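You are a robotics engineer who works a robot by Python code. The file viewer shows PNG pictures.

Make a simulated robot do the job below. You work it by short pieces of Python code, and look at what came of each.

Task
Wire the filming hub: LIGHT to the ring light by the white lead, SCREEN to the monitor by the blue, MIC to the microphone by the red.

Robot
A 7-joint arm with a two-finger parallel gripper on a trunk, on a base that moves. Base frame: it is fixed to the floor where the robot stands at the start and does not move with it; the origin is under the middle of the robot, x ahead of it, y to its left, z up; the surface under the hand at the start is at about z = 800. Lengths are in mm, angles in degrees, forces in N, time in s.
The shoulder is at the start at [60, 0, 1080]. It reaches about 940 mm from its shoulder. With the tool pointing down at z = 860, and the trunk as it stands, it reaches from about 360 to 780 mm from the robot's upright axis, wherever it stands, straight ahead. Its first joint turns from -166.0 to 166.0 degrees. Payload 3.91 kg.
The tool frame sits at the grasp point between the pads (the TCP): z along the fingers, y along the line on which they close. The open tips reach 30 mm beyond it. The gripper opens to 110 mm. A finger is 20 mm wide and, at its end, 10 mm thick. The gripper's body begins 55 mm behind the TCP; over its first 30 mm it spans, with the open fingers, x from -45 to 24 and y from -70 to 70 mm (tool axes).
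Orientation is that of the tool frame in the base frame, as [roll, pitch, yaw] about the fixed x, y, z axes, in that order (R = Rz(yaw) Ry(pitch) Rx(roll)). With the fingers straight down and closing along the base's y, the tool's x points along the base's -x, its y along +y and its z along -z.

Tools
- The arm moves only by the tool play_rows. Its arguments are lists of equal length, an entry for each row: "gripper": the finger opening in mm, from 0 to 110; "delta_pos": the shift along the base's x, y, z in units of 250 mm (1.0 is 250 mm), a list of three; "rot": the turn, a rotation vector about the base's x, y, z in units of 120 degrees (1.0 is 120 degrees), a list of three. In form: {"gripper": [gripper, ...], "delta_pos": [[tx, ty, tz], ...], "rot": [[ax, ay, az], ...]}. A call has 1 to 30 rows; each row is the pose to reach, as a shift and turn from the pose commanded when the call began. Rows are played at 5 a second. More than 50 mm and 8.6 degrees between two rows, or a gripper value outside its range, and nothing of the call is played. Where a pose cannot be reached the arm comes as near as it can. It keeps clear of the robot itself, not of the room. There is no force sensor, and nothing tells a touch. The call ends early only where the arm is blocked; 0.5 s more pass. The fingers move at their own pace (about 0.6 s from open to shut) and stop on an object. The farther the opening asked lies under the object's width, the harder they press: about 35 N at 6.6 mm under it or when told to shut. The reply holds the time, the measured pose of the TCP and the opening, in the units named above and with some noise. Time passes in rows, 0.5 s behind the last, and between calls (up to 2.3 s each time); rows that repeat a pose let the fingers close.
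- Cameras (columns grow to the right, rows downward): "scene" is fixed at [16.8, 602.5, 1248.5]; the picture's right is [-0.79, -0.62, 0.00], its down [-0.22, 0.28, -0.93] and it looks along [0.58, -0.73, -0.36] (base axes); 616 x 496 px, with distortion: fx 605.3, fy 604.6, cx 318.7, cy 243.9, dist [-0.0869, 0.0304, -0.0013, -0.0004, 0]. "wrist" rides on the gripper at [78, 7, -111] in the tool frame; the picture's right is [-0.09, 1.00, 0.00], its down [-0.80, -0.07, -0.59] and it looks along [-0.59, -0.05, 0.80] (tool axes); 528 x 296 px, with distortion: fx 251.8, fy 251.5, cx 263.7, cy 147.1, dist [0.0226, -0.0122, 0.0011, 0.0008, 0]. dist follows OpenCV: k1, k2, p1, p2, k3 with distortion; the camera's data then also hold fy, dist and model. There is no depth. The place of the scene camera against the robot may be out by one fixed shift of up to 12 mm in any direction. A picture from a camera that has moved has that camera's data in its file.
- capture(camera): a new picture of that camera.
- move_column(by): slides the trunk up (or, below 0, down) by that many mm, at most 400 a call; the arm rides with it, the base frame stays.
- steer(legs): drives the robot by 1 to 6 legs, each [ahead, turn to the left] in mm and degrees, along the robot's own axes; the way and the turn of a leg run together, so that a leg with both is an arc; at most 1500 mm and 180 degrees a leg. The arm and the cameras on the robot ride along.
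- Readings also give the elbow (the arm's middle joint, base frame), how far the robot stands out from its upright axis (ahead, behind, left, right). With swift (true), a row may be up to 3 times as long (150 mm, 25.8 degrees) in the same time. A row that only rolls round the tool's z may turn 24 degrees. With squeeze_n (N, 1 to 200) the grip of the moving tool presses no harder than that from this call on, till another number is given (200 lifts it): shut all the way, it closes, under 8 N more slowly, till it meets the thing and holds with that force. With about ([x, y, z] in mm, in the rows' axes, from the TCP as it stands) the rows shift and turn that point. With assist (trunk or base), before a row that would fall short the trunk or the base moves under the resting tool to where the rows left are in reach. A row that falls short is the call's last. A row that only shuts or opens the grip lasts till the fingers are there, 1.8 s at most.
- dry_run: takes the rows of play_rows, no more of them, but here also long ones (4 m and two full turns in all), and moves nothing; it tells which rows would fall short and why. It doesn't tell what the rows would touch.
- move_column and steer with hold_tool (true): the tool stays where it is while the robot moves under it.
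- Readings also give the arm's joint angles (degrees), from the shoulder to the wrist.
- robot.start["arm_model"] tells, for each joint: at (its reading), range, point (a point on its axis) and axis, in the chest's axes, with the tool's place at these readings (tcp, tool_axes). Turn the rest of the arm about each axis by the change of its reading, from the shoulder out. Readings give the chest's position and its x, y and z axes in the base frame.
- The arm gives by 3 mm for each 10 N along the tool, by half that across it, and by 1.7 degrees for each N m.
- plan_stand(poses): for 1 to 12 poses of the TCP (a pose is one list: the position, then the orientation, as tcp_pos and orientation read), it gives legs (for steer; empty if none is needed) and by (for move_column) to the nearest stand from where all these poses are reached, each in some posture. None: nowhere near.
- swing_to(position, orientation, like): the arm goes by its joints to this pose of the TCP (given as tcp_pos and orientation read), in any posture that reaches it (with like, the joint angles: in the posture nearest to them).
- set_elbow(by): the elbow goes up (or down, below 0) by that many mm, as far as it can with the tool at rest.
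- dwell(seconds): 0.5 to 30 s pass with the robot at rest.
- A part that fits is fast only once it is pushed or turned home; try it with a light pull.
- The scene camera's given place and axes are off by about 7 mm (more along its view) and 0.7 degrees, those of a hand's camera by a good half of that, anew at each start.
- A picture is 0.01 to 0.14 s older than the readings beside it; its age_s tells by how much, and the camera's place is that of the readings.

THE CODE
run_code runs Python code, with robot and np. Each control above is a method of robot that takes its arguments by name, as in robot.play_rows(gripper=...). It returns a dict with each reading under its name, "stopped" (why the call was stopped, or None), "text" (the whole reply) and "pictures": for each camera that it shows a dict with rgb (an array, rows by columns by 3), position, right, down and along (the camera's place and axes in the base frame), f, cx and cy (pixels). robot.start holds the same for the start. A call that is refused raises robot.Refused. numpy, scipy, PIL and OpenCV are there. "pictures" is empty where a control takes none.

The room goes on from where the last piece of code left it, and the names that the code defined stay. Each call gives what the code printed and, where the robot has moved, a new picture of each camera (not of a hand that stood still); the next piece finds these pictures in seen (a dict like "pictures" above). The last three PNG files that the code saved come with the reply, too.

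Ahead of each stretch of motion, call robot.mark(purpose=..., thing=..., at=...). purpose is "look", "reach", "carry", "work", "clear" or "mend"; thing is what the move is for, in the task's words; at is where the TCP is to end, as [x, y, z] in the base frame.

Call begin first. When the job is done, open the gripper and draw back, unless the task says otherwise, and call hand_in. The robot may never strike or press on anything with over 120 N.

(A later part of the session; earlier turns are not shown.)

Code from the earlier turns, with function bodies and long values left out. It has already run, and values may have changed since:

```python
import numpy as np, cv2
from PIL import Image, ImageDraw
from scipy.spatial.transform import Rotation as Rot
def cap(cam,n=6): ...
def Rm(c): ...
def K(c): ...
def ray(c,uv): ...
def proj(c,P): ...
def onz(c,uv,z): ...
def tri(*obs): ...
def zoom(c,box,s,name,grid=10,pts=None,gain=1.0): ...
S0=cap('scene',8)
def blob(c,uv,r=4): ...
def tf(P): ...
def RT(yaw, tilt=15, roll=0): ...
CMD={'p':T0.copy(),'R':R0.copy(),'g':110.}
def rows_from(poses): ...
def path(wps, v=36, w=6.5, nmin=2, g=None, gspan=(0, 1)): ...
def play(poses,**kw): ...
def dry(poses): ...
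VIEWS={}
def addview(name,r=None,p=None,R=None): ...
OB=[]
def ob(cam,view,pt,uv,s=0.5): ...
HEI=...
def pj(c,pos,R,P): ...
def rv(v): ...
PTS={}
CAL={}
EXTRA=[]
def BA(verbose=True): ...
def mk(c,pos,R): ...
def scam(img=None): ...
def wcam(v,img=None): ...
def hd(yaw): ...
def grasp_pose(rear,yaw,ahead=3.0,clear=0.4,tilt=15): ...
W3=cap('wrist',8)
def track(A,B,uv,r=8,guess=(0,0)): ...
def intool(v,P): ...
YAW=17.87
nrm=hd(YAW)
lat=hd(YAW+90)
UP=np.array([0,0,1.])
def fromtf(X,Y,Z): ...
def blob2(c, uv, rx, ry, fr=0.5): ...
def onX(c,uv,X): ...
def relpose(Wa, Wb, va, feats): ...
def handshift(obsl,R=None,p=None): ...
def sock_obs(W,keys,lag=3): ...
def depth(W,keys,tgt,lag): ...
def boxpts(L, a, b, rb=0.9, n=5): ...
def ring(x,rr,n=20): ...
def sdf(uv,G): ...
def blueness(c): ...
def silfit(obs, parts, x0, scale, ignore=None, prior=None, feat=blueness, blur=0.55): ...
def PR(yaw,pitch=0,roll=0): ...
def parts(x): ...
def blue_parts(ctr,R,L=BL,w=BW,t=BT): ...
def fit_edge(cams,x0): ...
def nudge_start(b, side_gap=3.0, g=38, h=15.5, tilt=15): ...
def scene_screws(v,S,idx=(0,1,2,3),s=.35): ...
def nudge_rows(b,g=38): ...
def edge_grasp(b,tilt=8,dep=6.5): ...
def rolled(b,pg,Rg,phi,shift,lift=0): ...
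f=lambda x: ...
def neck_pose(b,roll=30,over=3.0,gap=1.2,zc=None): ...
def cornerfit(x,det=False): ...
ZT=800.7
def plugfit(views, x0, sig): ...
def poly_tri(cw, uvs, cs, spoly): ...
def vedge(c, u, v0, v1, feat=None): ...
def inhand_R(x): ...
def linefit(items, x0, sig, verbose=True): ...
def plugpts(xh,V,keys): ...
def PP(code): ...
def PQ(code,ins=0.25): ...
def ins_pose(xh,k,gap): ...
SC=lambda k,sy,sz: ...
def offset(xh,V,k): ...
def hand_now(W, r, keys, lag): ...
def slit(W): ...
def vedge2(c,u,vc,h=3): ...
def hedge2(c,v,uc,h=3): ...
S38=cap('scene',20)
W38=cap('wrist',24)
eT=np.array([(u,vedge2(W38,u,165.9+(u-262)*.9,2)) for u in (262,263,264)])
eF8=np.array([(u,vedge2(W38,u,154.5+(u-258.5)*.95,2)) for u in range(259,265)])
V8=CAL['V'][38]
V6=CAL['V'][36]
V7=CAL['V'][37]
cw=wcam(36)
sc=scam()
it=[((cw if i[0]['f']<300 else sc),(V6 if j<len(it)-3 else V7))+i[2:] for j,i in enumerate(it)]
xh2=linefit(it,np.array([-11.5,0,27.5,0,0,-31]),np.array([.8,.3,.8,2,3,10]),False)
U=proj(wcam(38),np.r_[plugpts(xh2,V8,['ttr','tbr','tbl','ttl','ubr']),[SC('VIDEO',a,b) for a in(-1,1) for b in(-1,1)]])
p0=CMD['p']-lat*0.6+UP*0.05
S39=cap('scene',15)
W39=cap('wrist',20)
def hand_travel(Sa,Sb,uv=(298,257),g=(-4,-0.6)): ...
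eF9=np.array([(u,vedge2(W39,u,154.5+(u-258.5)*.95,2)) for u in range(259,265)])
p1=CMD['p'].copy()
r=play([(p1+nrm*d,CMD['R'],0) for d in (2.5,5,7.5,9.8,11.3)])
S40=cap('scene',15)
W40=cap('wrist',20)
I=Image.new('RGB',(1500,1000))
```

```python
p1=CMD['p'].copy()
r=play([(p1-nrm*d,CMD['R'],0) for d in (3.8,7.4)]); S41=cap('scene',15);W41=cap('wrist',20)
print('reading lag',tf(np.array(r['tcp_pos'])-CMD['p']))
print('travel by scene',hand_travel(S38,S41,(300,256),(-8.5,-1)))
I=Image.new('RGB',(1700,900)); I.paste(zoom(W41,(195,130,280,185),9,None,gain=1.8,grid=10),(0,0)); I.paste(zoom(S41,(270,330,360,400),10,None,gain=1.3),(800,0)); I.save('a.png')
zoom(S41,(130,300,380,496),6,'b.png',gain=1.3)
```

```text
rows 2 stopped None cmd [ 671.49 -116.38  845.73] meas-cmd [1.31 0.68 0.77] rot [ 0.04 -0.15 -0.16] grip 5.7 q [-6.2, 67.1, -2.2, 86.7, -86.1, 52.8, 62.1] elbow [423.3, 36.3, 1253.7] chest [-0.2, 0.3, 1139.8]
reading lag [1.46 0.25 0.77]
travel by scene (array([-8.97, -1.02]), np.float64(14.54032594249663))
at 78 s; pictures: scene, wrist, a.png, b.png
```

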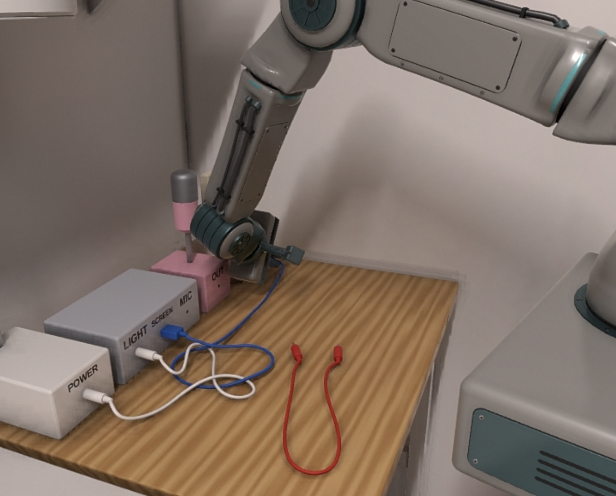

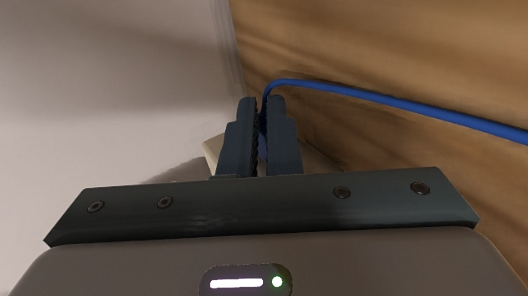

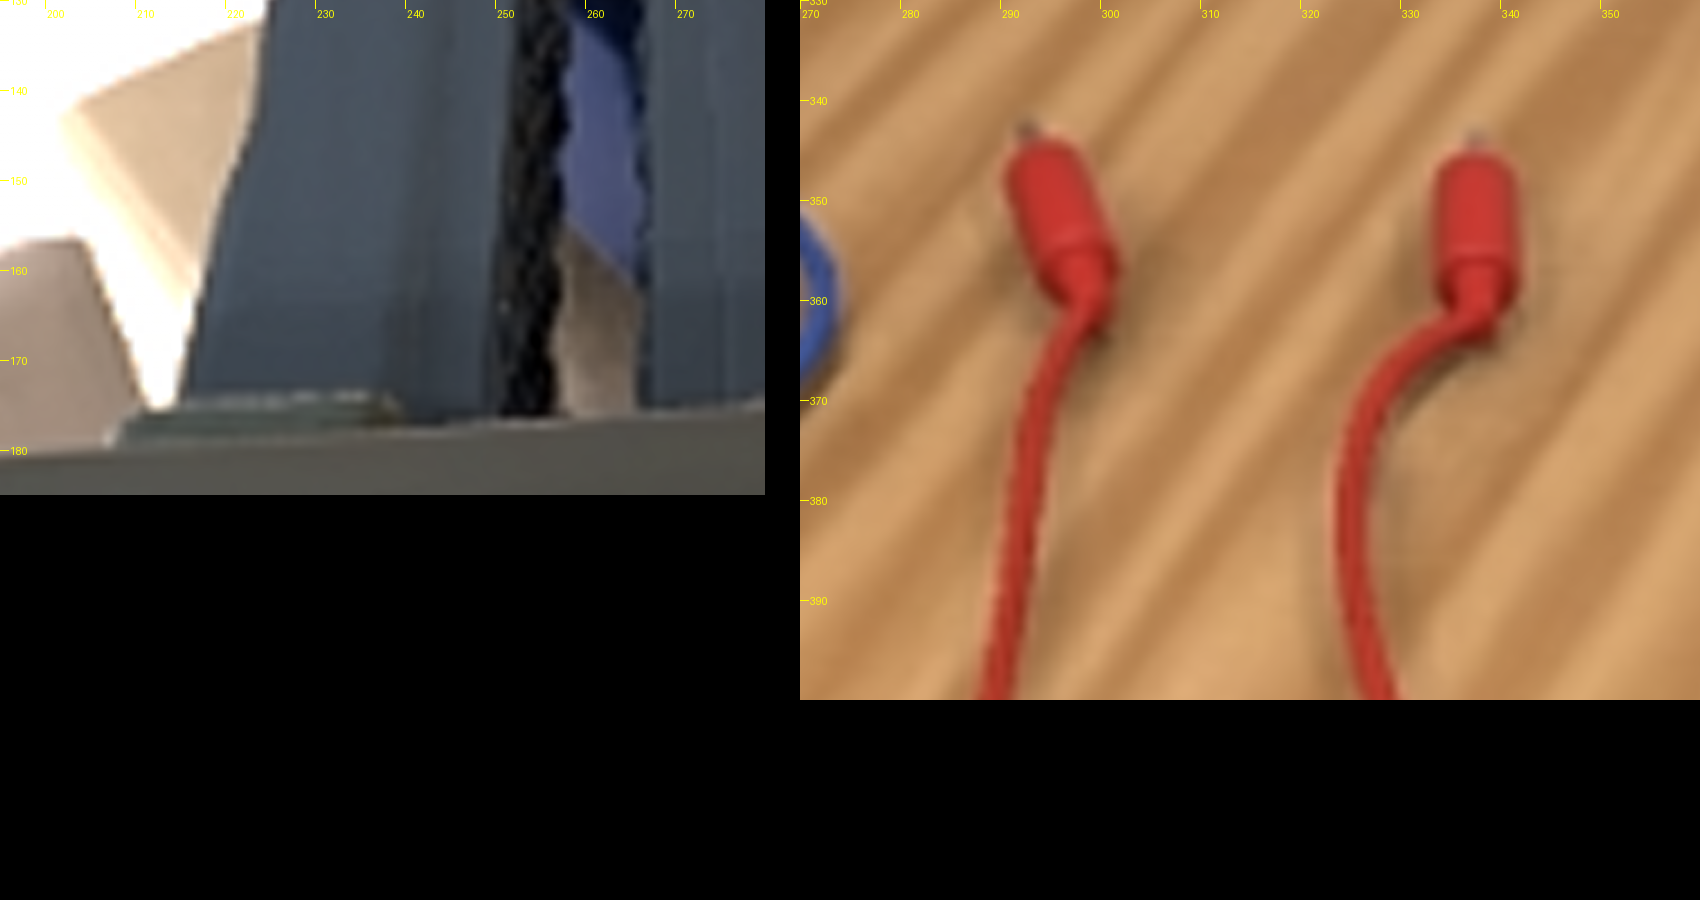

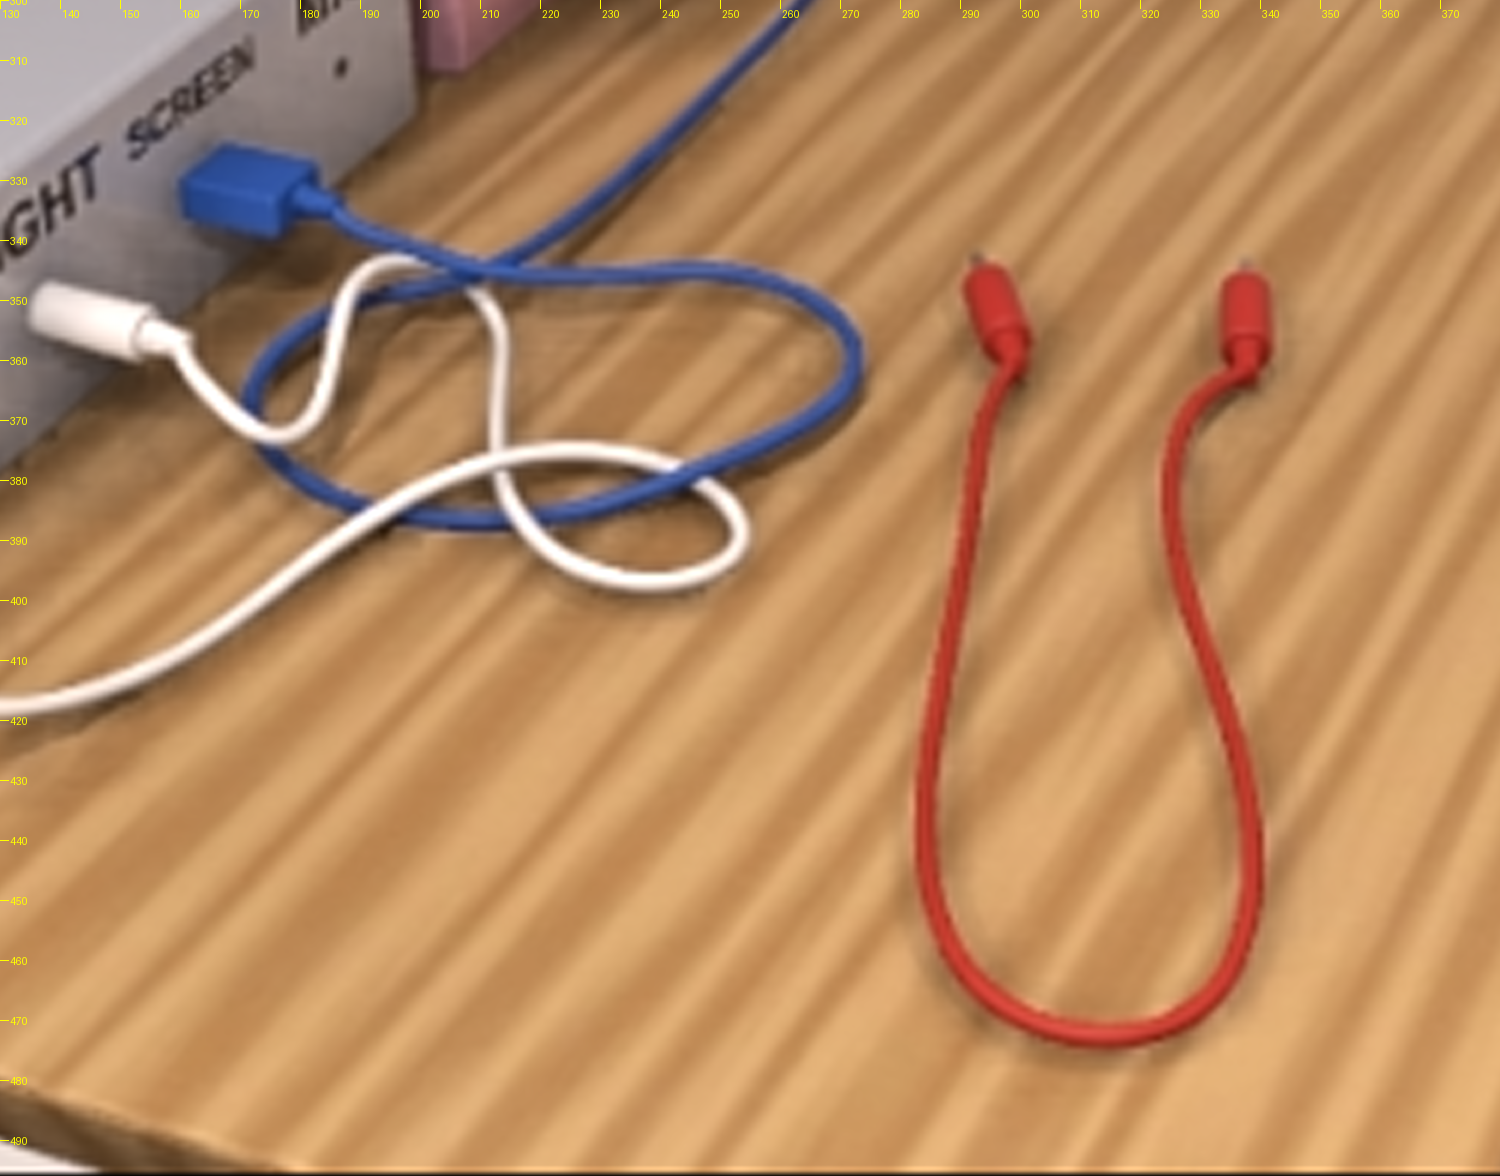

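```python
sc=scam(S41); zc=ZT+6
ctr=onz(sc,(296.1,351.6),zc); tipw=onz(sc,(292.7,343.3),zc); endw=onz(sc,(299.0,361.6),zc); yw=np.degrees(np.arctan2(*(tipw-endw)[[1,0]])); print(ctr,tf(ctr),yw,np.linalg.norm(tipw-endw))
pg,Rg=grasp_pose(ctr-hd(yw)*14,yw); pre=pg-Rg[:,2]*50
p1=CMD['p']+nrm*0.8; Rc=CMD['R']; up=p1-Rc[:,2]*30-nrm*4
ps=path([(up,Rc),(fromtf(550,-235,900),RT(8,5,-36)),(fromtf(485,-135,905),RT(yw+14,13,-8)),(pre,Rg)],v=34,w=7.5,g=26,gspan=(0.3,0.8)); dry(ps)
robot.mark(purpose='clear',thing='blue plug in VIDEO',at=up.tolist())
r=play([(p1,Rc,13.5)])
ps=path([(up,Rc),(fromtf(550,-235,900),RT(8,5,-36)),(fromtf(485,-135,905),RT(yw+14,13,-8)),(pre,Rg)],v=34,w=7.5,g=26,gspan=(0.3,0.8))
robot.mark(purpose='reach',thing='red lead, first plug',at=pg.tolist())
r=play(ps); addview(42,r); S42=cap('scene',12);W42=cap('wrist',10)
zoom(W42,(215,30,315,130),10,'a.png',gain=1.3); zoom(S42,(160,160,340,340),7,'b.png',gain=1.3)
```

```text
[476.39  46.96 806.7 ] [ 467.82 -101.49  806.7 ] -39.829293879611754 48.558651692800495
every row is in reach
rows 1 stopped None cmd [ 672.25 -116.14  845.73] meas-cmd [-0.25  1.14  0.17] rot [ 0.01 -0.06 -0.06] grip 13.7 q [-6.3, 67.1, -2.2, 86.6, -86.1, 52.8, 62.1] elbow [423.0, 39.1, 1255.6] chest [-0.5, 0.5, 1139.8]
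rows 16 stopped None cmd [459.31  61.21 880.91] meas-cmd [0.79 0.39 0.29] rot [ 0.01 -0.14  0.16] grip 25.8 q [-20.9, 38.5, -6.8, 130.5, -72.7, 8.6, 127.5] elbow [310.2, 90.6, 1414.0] chest [-0.7, 1.0, 1141.1]
at 82 s; pictures: scene, wrist, a.png, b.png
```

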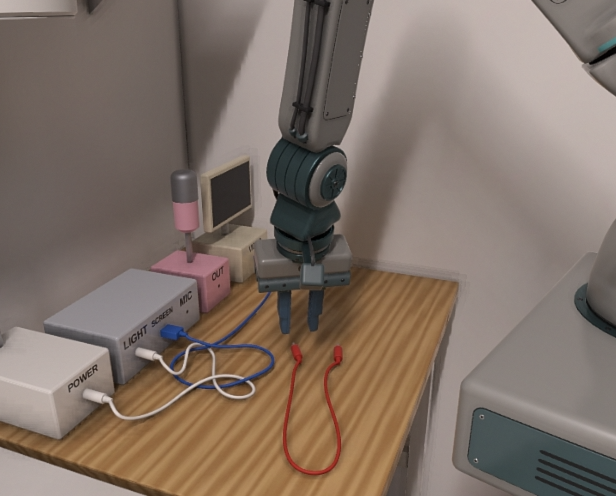

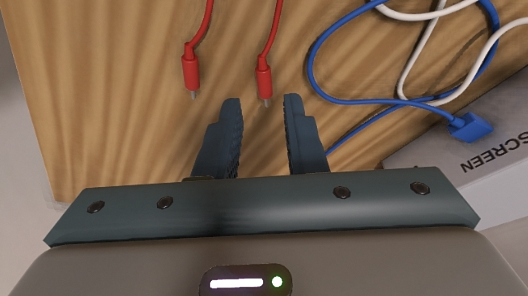

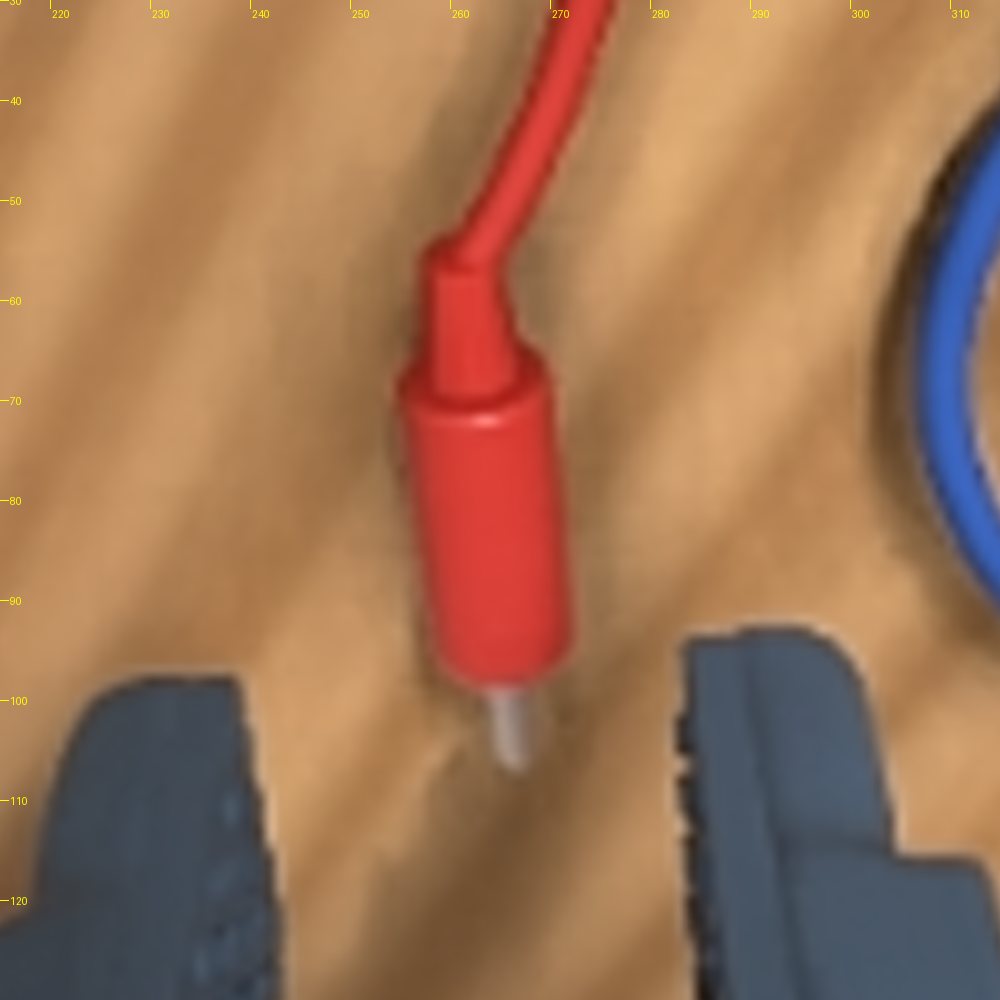

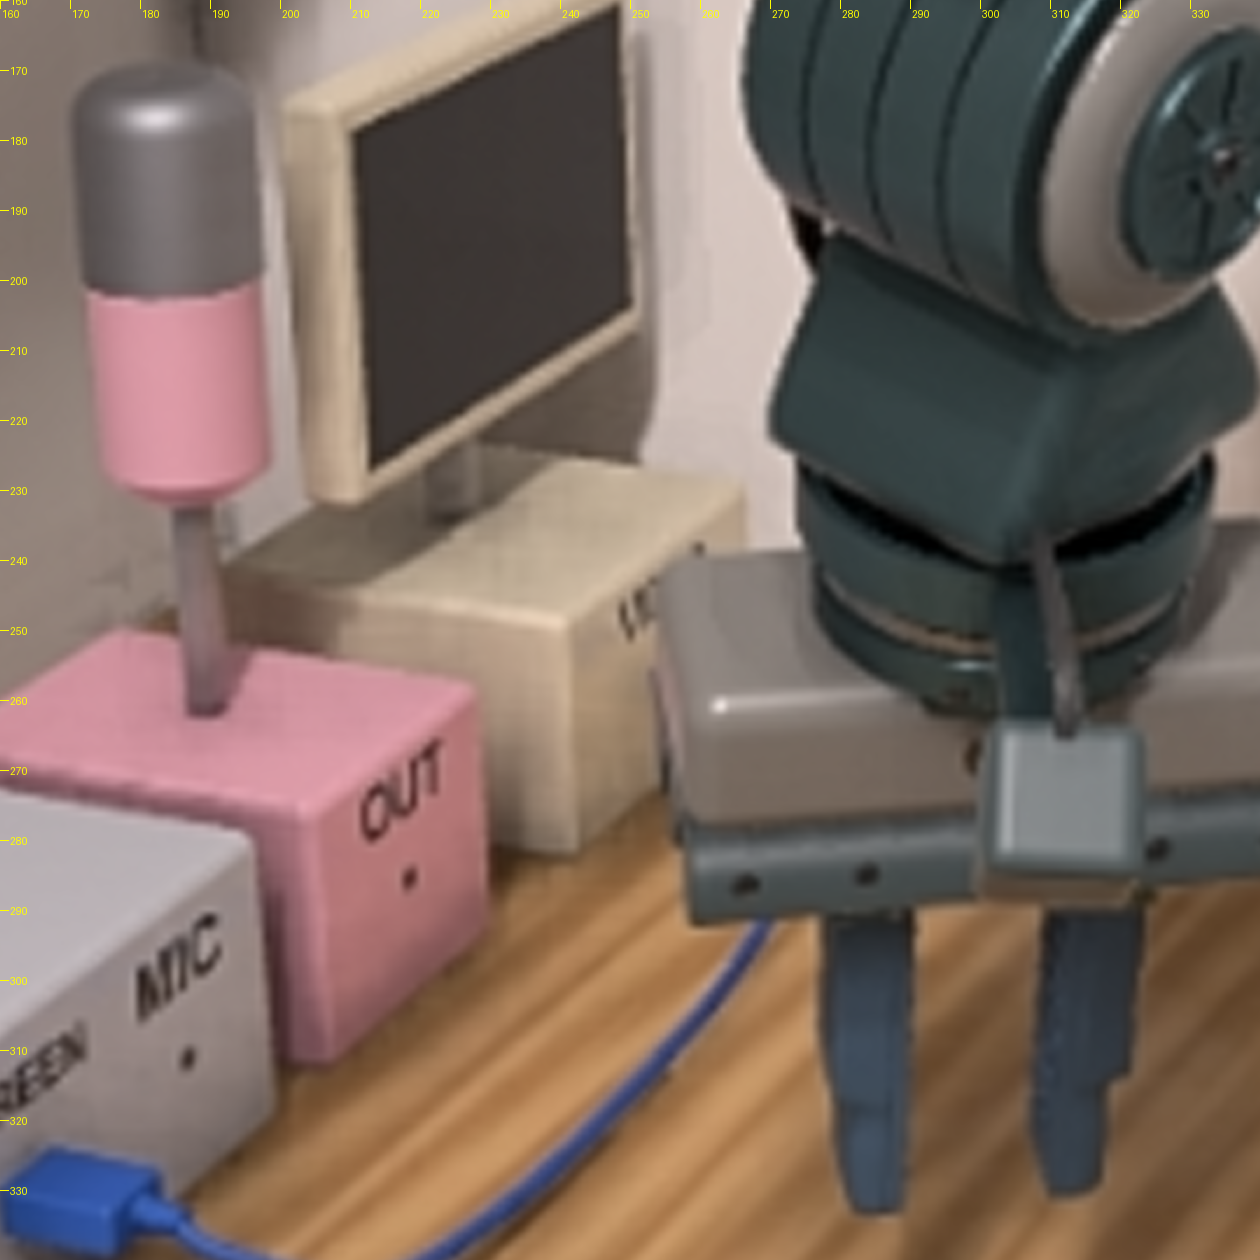

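```python
scene_screws(42,S42,(0,1,2,3),.3)
ob('W',42,'R2c_b',(263.9,81.4),.5); ob('S',None,'R2c_b',(296.1,351.6),.5); HEI['R2c_b']=(5.6,.4)
BA(False); V=CAL['V'][42]; off=V[0]-CMD['p']; print(off,CAL['g'][6])
ZT=CAL['g'][6]; zc=ZT+5.6; c=wcam(42)
Q=np.array([onz(c,u,zc) for u in [(262.4,67.7),(265.4,94.2),(266.4,106.2),(261.2,55.3)]]); d=Q[2]-Q[3]; yw=np.degrees(np.arctan2(d[1],d[0])); print(Q,yw,np.linalg.norm(Q[1]-Q[0]),np.linalg.norm(Q[2]-Q[1]),np.linalg.norm(onz(c,(256.2,81),zc)-onz(c,(271.3,80),zc)))
pg,Rg=grasp_pose(Q[0],yw,ahead=2.5,clear=0.2); pg=pg-off*0.7; print(pg)
ps=path([(pg-Rg[:,2]*20,Rg),(pg,Rg)],v=20,g=22,gspan=(0,0.6)); dry(ps)
robot.mark(purpose='reach',thing='red lead, first plug',at=pg.tolist())
r=play(ps); addview(43,r); S43=cap('scene',10);W43=cap('wrist',10)
zoom(W43,(215,60,315,160),10,'a.png',gain=1.3)
```

```text
screws [ 0.97  0.03  0.9  -0.02  0.9  -0.21  0.73 -0.25]
cost 57.776343102578 mount [  77.12    8.79 -112.38] [ 0.42 -0.56  0.24] +- [0.3  0.15 0.42 0.05 0.09 0.07] scene [ -3.11 -10.6   -9.32  -0.08   0.19  -0.08] g [ 23.34 -63.99  25.12  45.87   9.7   29.86 800.89   0.77] +- [0.24 0.4  0.1  0.09 0.19 0.34 0.59 0.15]
big [('S', None, 'tc', array([-0.78, -1.45])), ('S', 24, ('f', 1, 1, 13.3), array([-0.21,  1.16]))]
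[-0.08 -0.41  0.19] 800.8877764633935
[[466.22  55.95 806.49]
 [485.93  39.63 806.49]
 [496.1   30.8  806.49]
 [458.36  62.64 806.49]] -40.14723864979968 25.59312386463539 13.465338135552752 11.89673559737348
[469.49  53.52 832.47]
every row is in reach
rows 4 stopped None cmd [469.49  53.52 832.47] meas-cmd [ 1.31 -0.22 -0.37] rot [-0.07  0.06 -0.08] grip 22.9 q [-36.1, 50.5, -25.6, 126.8, -72.7, -6.7, 133.7] elbow [325.5, 170.1, 1356.3] chest [-0.5, 0.9, 1141.1]
at 83 s; pictures: scene, wrist, a.png
```

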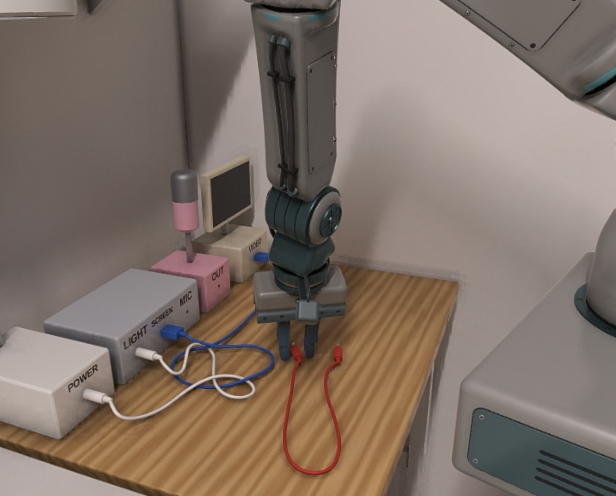

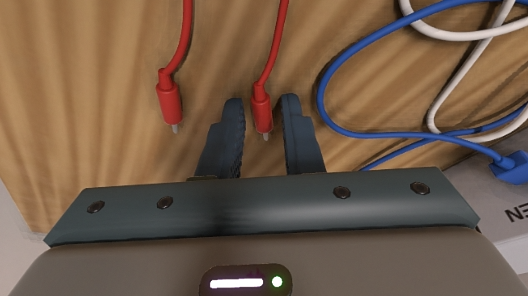

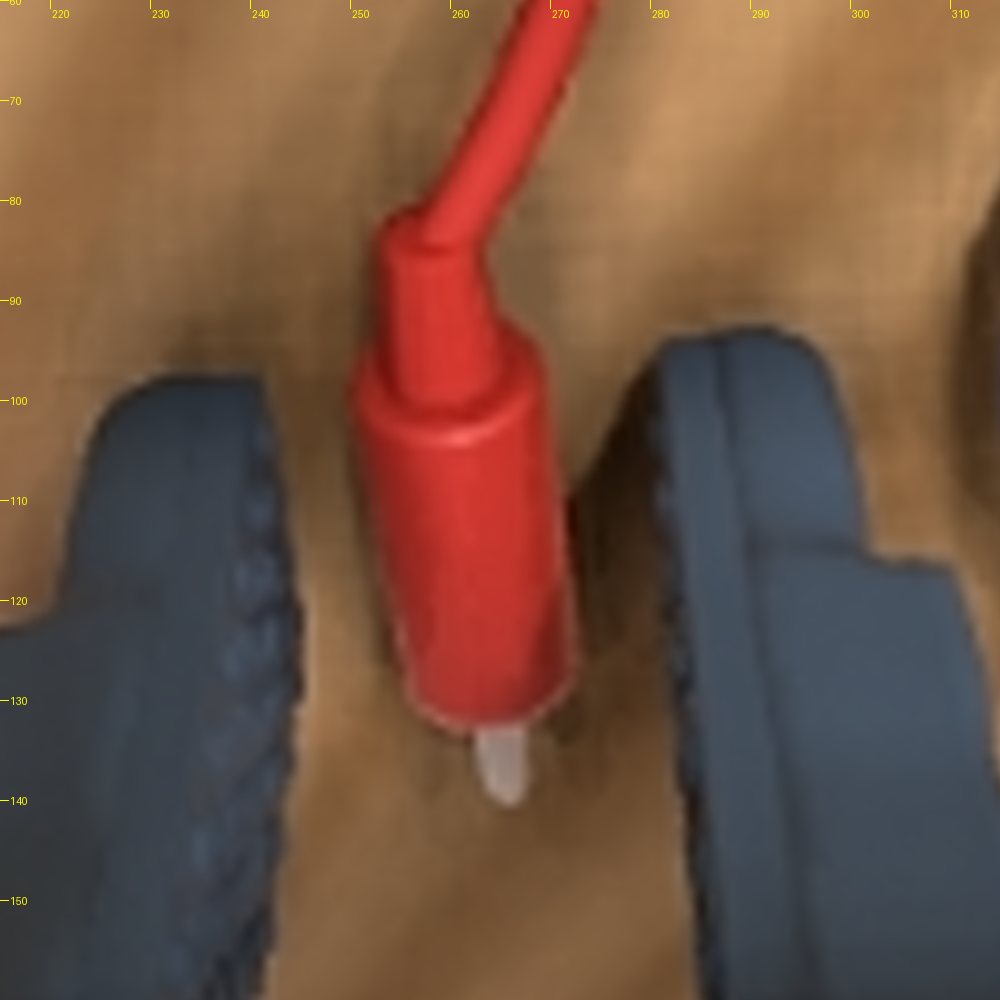

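```python
scene_screws(43,S43,(0,1,2,3),.3); ob('W',43,'R2c_b',(261.9,113.0),.5)
r=play([(CMD['p'],CMD['R'],0)]); addview(44,r); S44=cap('scene',10);W44=cap('wrist',12)
scene_screws(44,S44,(0,1,2,3),.3)
u=track(W43,W44,(170,105),14); ob('W',43,'R1c',(170,105),.3); ob('W',44,'R1c',u,.3); HEI['R1c']=(5.6,.5); print(u)
BA(False); print(CAL['V'][44][0]-CMD['p'])
zoom(W44,(240,75,290,150),13,'a.png',gain=1.4)
zc=CAL['g'][6]+5.6
c=wcam(44); print(intool(44,onz(c,(265.3,139.3),zc)),intool(44,onz(c,(260.3,98.3),zc)), track(W3,W44,(260.4,94),9)-(260.4,94))
```

```text
screws [ 0.28 -0.34  0.57 -0.53 -0.26 -0.43  0.14 -0.28]
rows 1 stopped None cmd [469.49  53.52 832.47] meas-cmd [ 1.01 -0.02 -0.27] rot [-0.15  0.12 -0.1 ] grip 10.5 q [-36.2, 50.5, -25.6, 126.9, -72.6, -6.7, 133.6] elbow [325.0, 174.2, 1358.6] chest [-0.7, 0.9, 1141.1]
screws [ 0.22 -0.21  0.57 -0.47 -0.13 -0.48  0.01 -0.37]
[169.46 105.05]
cost 60.85050450820289 mount [  77.14    8.8  -112.39] [ 0.42 -0.56  0.24] +- [0.3  0.15 0.41 0.05 0.09 0.07] scene [ -3.09 -10.31  -9.61  -0.09   0.18  -0.09] g [ 23.32 -63.96  25.2   45.89   9.7   29.86 800.85   0.77] +- [0.23 0.4  0.09 0.09 0.19 0.34 0.59 0.15]
big [('S', None, 'tc', array([-0.79, -1.45])), ('S', 24, ('f', 1, 1, 13.3), array([-0.23,  1.14]))]
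[ 0.63 -0.2   0.1 ]
[-26.15  -0.53  34.04] [10.77 -0.19 24.15] [0.99 1.33]
at 84 s; pictures: scene, wrist, a.png
```

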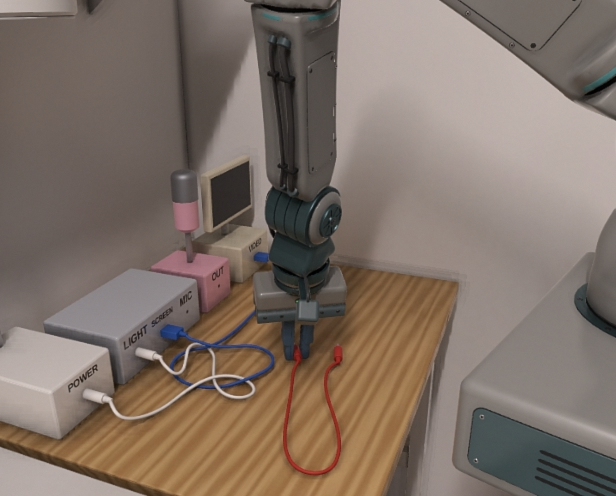

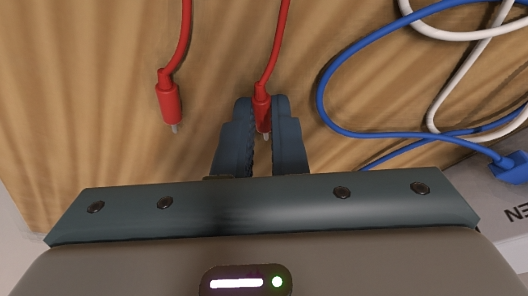

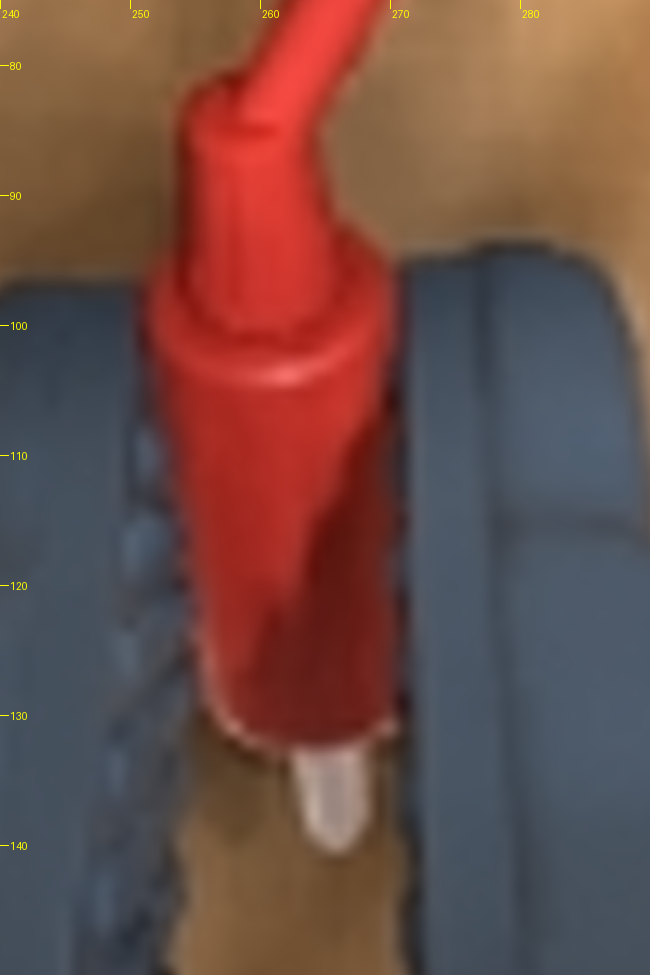

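```python
tipT=intool(44,onz(c,(265.9,139.4),zc)); print(tipT)
Ri=RT(YAW,15); pe=PTS['MIC']-nrm*8-Ri@tipT; print(tf(CMD['p']),tf(pe))
ps=path([(CMD['p']+np.array([4,-2,30]),RT(yw+3,15)),(fromtf(525,-108,885),RT(-6,15)),(fromtf(578,-110,866),RT(15,15)),(pe,Ri)],v=24,w=7); dry(ps)
robot.mark(purpose='carry',thing='red lead to MIC of the hub',at=pe.tolist())
r=play(ps); addview(45,r); S45=cap('scene',24);W45=cap('wrist',16)
zoom(W45,(240,85,290,160),13,'a.png',gain=1.6)
p,R=VIEWS[45]; ax=R@np.array([-np.cos(np.radians(15)),0,np.sin(np.radians(15))])
zoom(S45,(178,296,226,328),32,'b.png',gain=1.7,grid=2,pts=proj(scam(),[p+R@tipT-ax*d for d in (0,13.5,38.5,48.5)]+[PTS['MIC']]))
```

```text
[-26.3   -0.11  34.08]
[463.26 -93.12 832.47] [ 600.9  -110.25  857.89]
every row is in reach
rows 13 stopped None cmd [605.74  79.46 857.89] meas-cmd [ 0.56  1.44 -0.49] rot [-0.12  0.07  0.  ] grip 10.5 q [15.4, 54.9, 30.0, 104.6, -66.2, 21.6, 44.0] elbow [380.7, -69.1, 1333.3] chest [-0.5, 0.7, 1141.1]
at 87 s; pictures: scene, wrist, a.png, b.png
```

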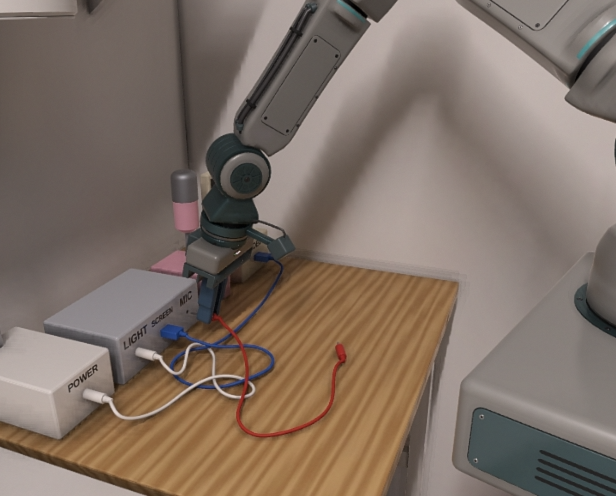

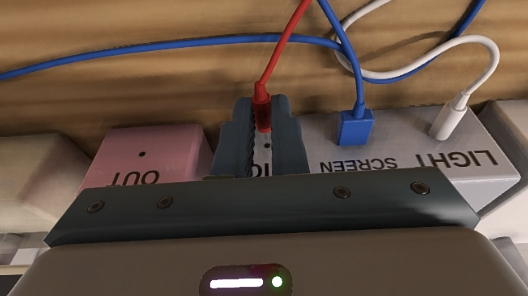

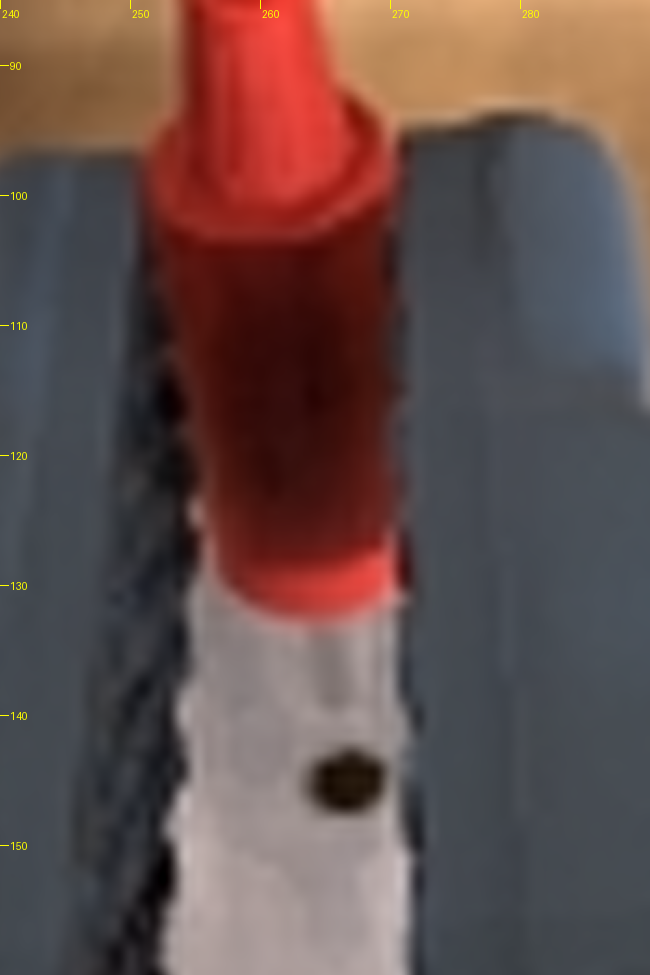

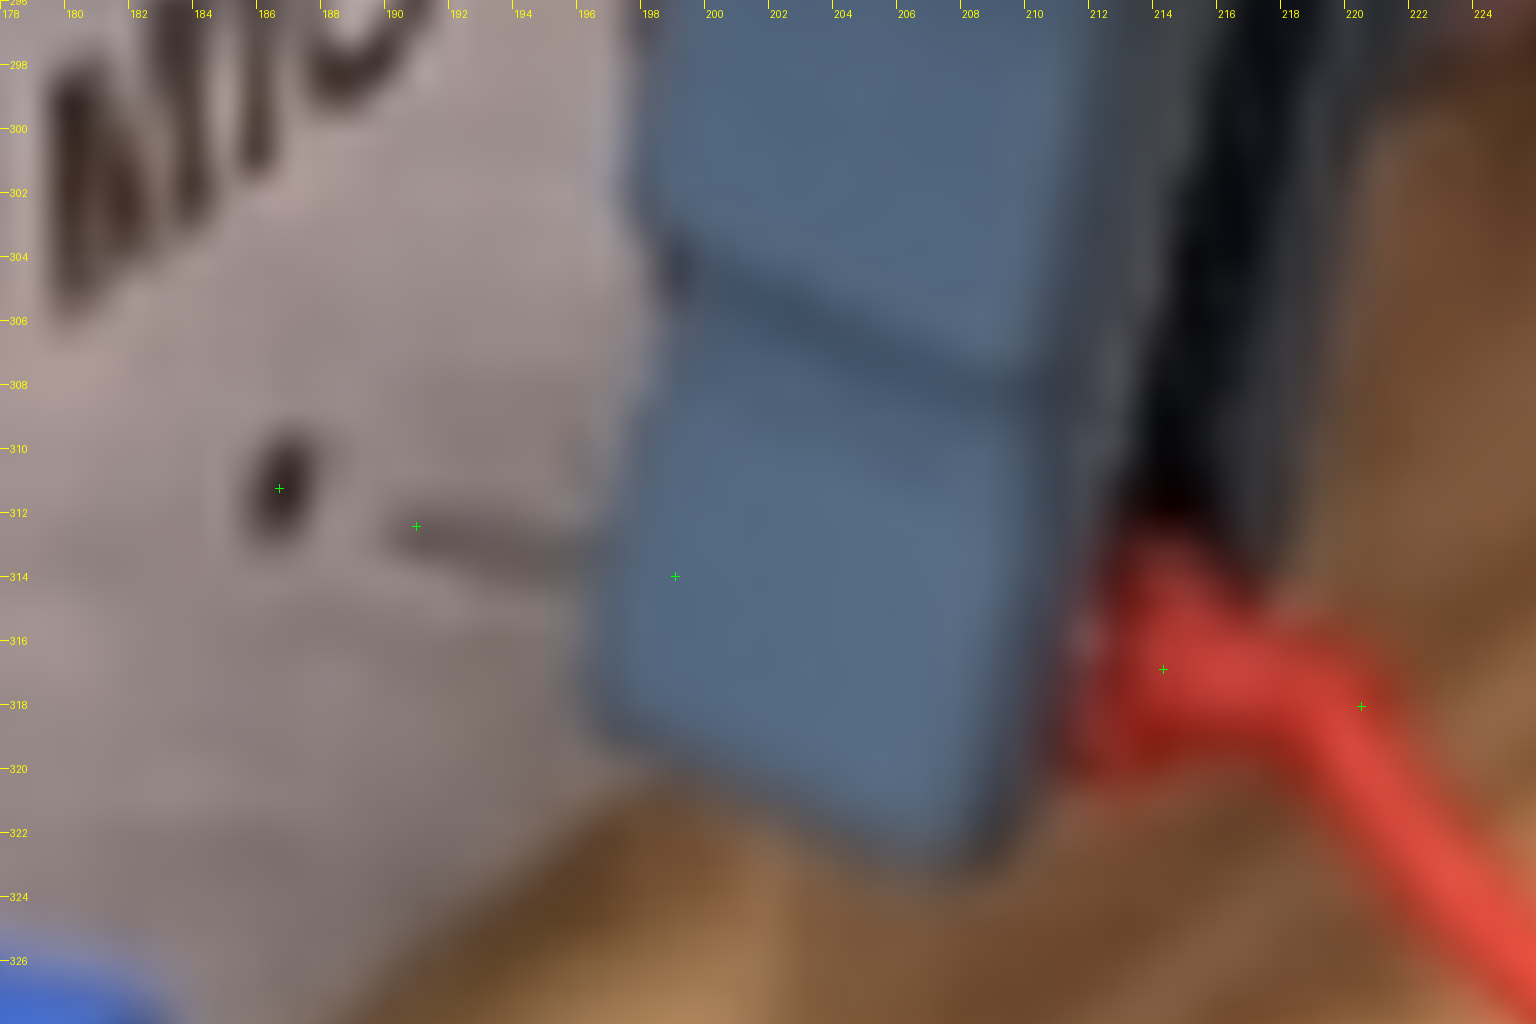

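```python
for k,uv in [('MIC',(266.6,145)),('OUT',(142.5,154))]:
    b=blob2(W45,uv,4.5 if k=='MIC' else 6,5,0.45); print(k,b,proj(wcam(45),PTS[k])); ob('W',45,k,b[0],.15)
scene_screws(45,S45,(2,3),.45)
BA(False); p,R=CAL['V'][45]; zc=CAL['g'][6]+5.6; tipT=intool(44,onz(wcam(44),(265.9,139.4),zc))
e=tf(PTS['MIC']-(p+R@tipT)); print('socket - tip',e,'view-cmd',tf(p-CMD['p']), proj(scam(),p+R@tipT))
print('pin rows in scene',[round(float(blobv),2) for blobv in [ (lambda g:(np.clip(np.linspace(g[0],g[-1],len(g))-g,0,None)*np.arange(310,317)).sum()/np.clip(np.linspace(g[0],g[-1],len(g))-g,0,None).sum())(S45['rgb'][310:317,u].mean(1)) for u in (191,192,193,194,195)]])
```

```text
MIC (array([266.71, 145.14]), array([5.5 , 4.62])) [[265.99 146.25]]
OUT (array([141.67, 153.64]), array([6.  , 4.25])) [[140.76 154.87]]
screws [-1.42 -1.3   1.16  1.36]
cost 75.00036036211684 mount [  77.19    8.8  -112.46] [ 0.43 -0.57  0.23] +- [0.29 0.15 0.4  0.05 0.09 0.07] scene [ -3.13 -10.33  -9.48  -0.09   0.19  -0.08] g [ 23.33 -64.01  25.21  45.9    9.7   29.84 800.87   0.78] +- [0.23 0.39 0.09 0.09 0.19 0.34 0.59 0.15]
big [('S', None, 'tc', array([-0.78, -1.46])), ('S', 24, ('f', 1, 1, 13.3), array([-0.24,  1.14])), ('S', 45, ('s', 2), array([1.33, 0.84])), ('S', 45, ('s', 3), array([-1.23, -1.84]))]
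socket - tip [ 7.14 -0.   -0.37] view-cmd [0.76 0.18 0.35] [[190.97 311.88]]
pin rows in scene [312.61, 312.67, 312.96, 313.13, 313.38]
at 87 s; pictures: none, as the robot has not moved
```

```python
OB[:]=[o for o in OB if not(o[0]=='S' and o[1]==45)]
BA(False); p,R=CAL['V'][45]; zc=CAL['g'][6]+5.6; tipT=intool(44,onz(wcam(44),(265.9,139.4),zc))
e=tf(PTS['MIC']-(p+R@tipT)); u=proj(scam(),p+R@tipT)[0]; print('socket - tip',e,'view-cmd',tf(p-CMD['p']),u)
dv=312.5-(u[1]+(191-u[0])*0.195); pxz=(proj(scam(),PTS['MIC']+UP)-proj(scam(),PTS['MIC']))[0,1]; print('scene says pin lower by mm',dv/-pxz)
dz=e[2]+0.4*dv/-pxz; print(dz)
p0=CMD['p']+lat*e[1]+UP*dz
robot.mark(purpose='work',thing='red plug into MIC of the hub',at=(p0+nrm*(e[0]+13.5)).tolist())
r=play([(p0+nrm*d,CMD['R'],0) for d in (3,6,8.5,10.5,12.3)]); S46=cap('scene',12);W46=cap('wrist',12)
def red_depth(W,r,k,keys,lag):
    V=hand_now(W,r,keys,lag); print('tip - socket',tf(V[0]+V[1]@tipT-PTS[k])); return V
V=red_depth(W46,r,'MIC',['OUT'],2.5)
zoom(W46,(240,85,290,160),13,'a.png',gain=1.8); zoom(S46,(178,296,226,328),24,'b.png',gain=1.7,grid=2)
```

```text
cost 62.46972578524968 mount [  77.19    8.8  -112.46] [ 0.43 -0.57  0.23] +- [0.29 0.15 0.4  0.05 0.09 0.07] scene [ -3.17 -10.33  -9.54  -0.09   0.19  -0.08] g [ 23.34 -64.02  25.2   45.9    9.7   29.84 800.87   0.78] +- [0.23 0.39 0.09 0.09 0.19 0.34 0.59 0.15]
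big [('S', None, 'tc', array([-0.78, -1.46])), ('S', 24, ('f', 1, 1, 13.3), array([-0.24,  1.14]))]
socket - tip [ 7.2  -0.01 -0.44] view-cmd [0.73 0.18 0.43] [191.   311.84]
scene says pin lower by mm 1.0792805672540513
-0.003919007017291143
rows 5 stopped None cmd [617.45  83.23 857.88] meas-cmd [-1.65  0.47  0.52] rot [-0.18  0.26  0.  ] grip 10.5 q [16.6, 56.6, 32.7, 102.2, -66.0, 24.5, 42.5] elbow [387.8, -73.2, 1323.0] chest [-1.0, 0.6, 1141.5]
lag [-0.83 -0.24  0.67] cost 1.3
tip - socket [ 3.48 -0.47  0.59]
at 88 s; pictures: scene, wrist, a.png, b.png
```

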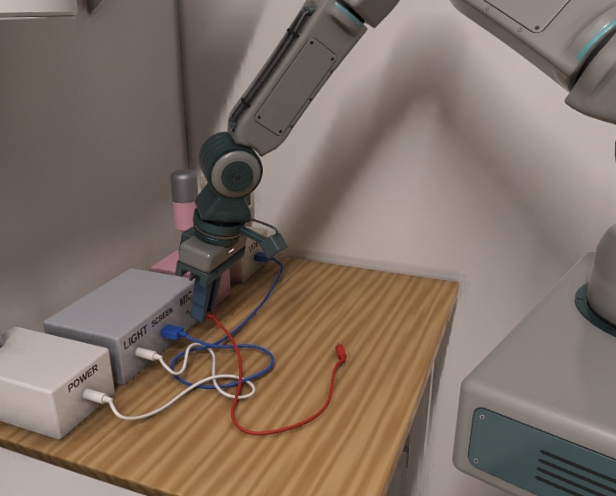

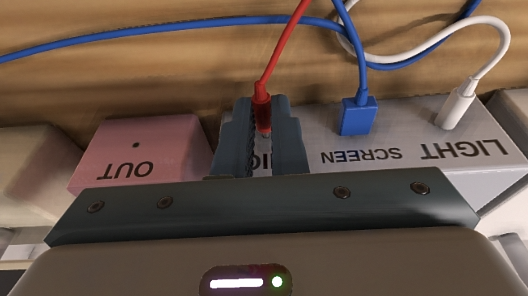

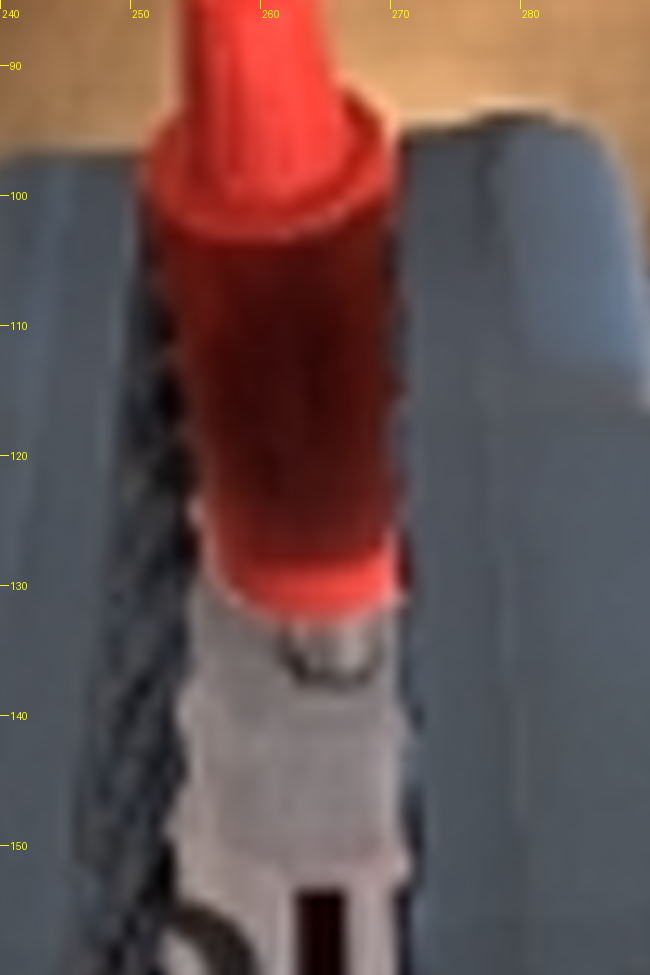

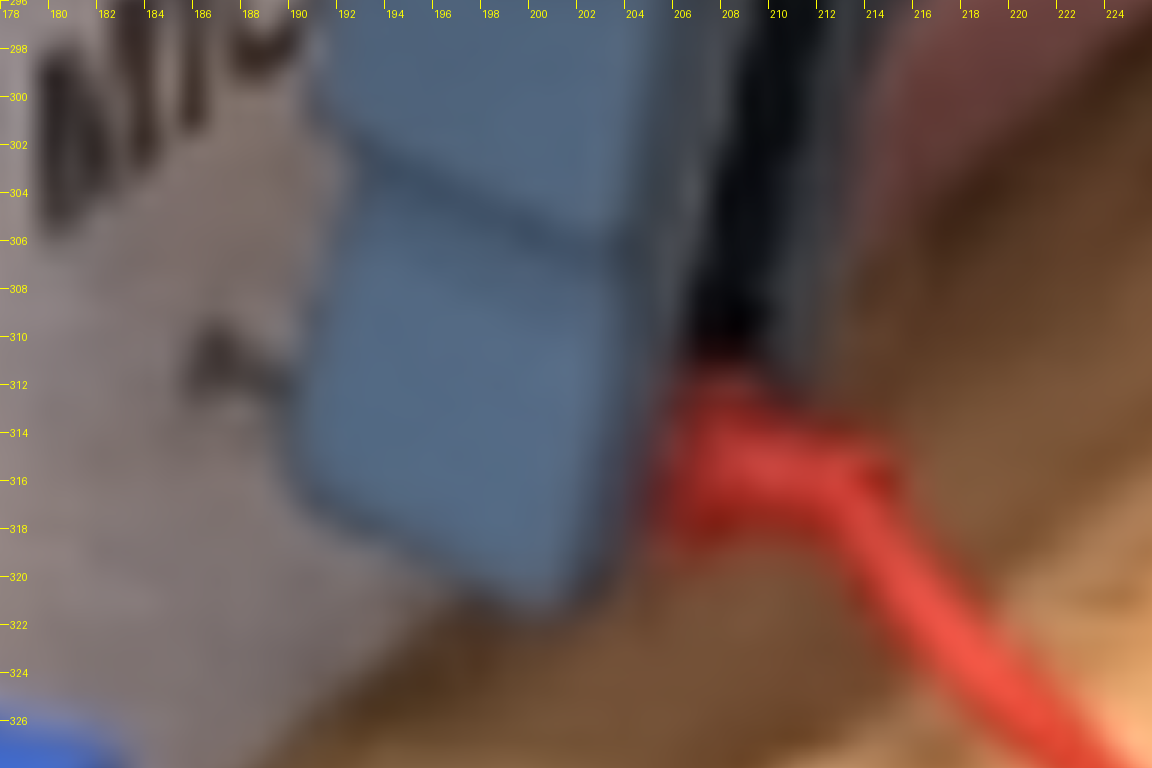

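```python
p1=CMD['p'].copy()
r=play([(p1+nrm*d,CMD['R'],0) for d in (3,6,9,11.5,13.3,14.6)]); S47=cap('scene',12);W47=cap('wrist',12)
V=red_depth(W47,r,'MIC',['OUT'],5.5)
zoom(W47,(240,85,290,160),13,'a.png',gain=1.8)
```

```text
rows 6 stopped None cmd [631.34  87.71 857.88] meas-cmd [-4.54 -2.41  1.72] rot [-0.46  0.8  -0.02] grip 10.5 q [16.7, 58.1, 34.1, 99.3, -64.0, 27.1, 39.9] elbow [389.7, -76.5, 1315.5] chest [-1.9, 0.3, 1140.8]
lag [-5.61 -0.35  0.79] cost 0.0
tip - socket [13.09 -0.54  0.45]
at 90 s; pictures: scene, wrist, a.png
```

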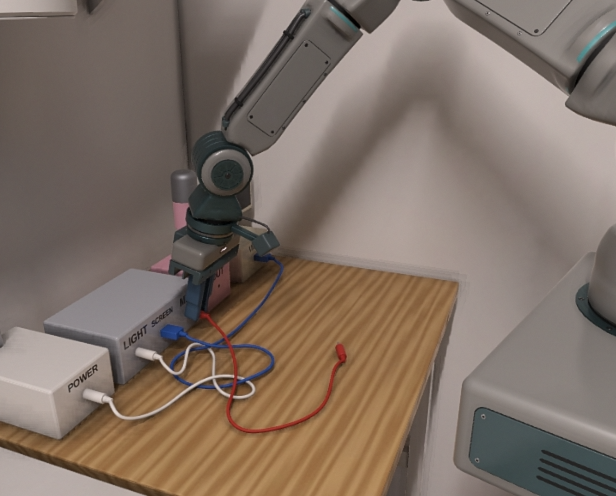

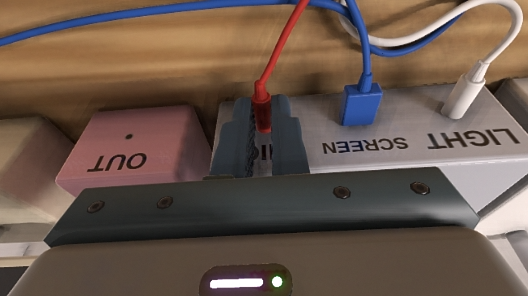

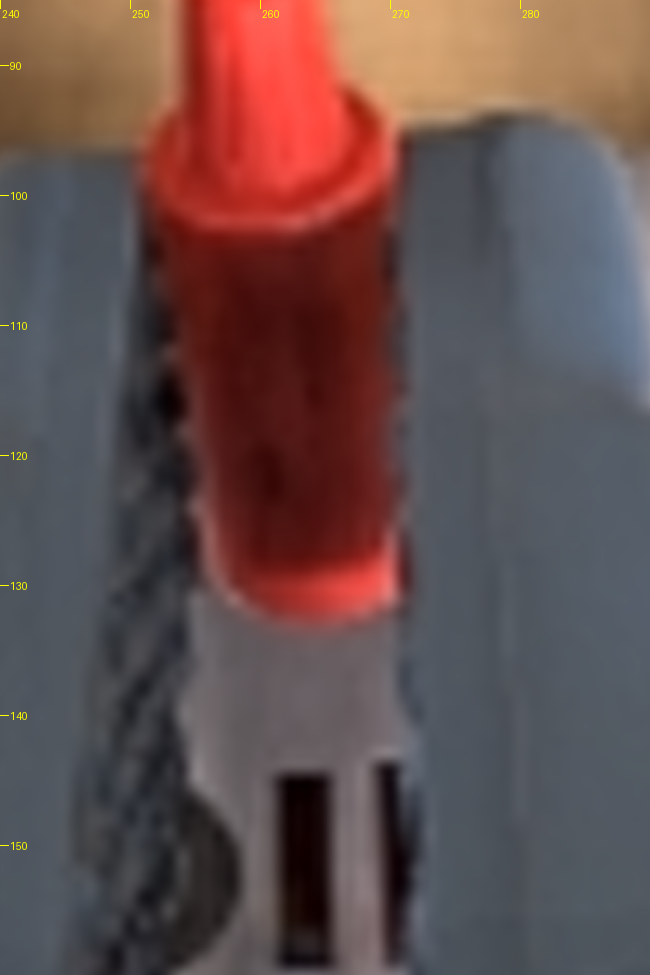

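```python
p1=CMD['p'].copy()
r=play([(p1-nrm*d,CMD['R'],0) for d in (3.8,7.4)]); S48=cap('scene',12);W48=cap('wrist',12)
V=red_depth(W48,r,'MIC',['OUT'],-1); print('letter',track(W47,W48,(263,147),5)-(263,147))
zoom(S48,(320,330,365,380),18,'a.png',gain=1.3,grid=5)
```

```text
rows 2 stopped None cmd [624.3   85.44 857.88] meas-cmd [ 2.1  -0.34  1.42] rot [-0.09 -0.03  0.1 ] grip 10.5 q [16.4, 57.4, 33.0, 100.5, -65.2, 25.2, 41.4] elbow [392.0, -77.1, 1317.7] chest [1.0, -0.8, 1140.4]
lag [ 1.45 -0.35  0.65] cost 0.0
tip - socket [13.03 -0.46  0.66]
letter [0.08 0.01]
at 91 s; pictures: scene, wrist, a.png
```

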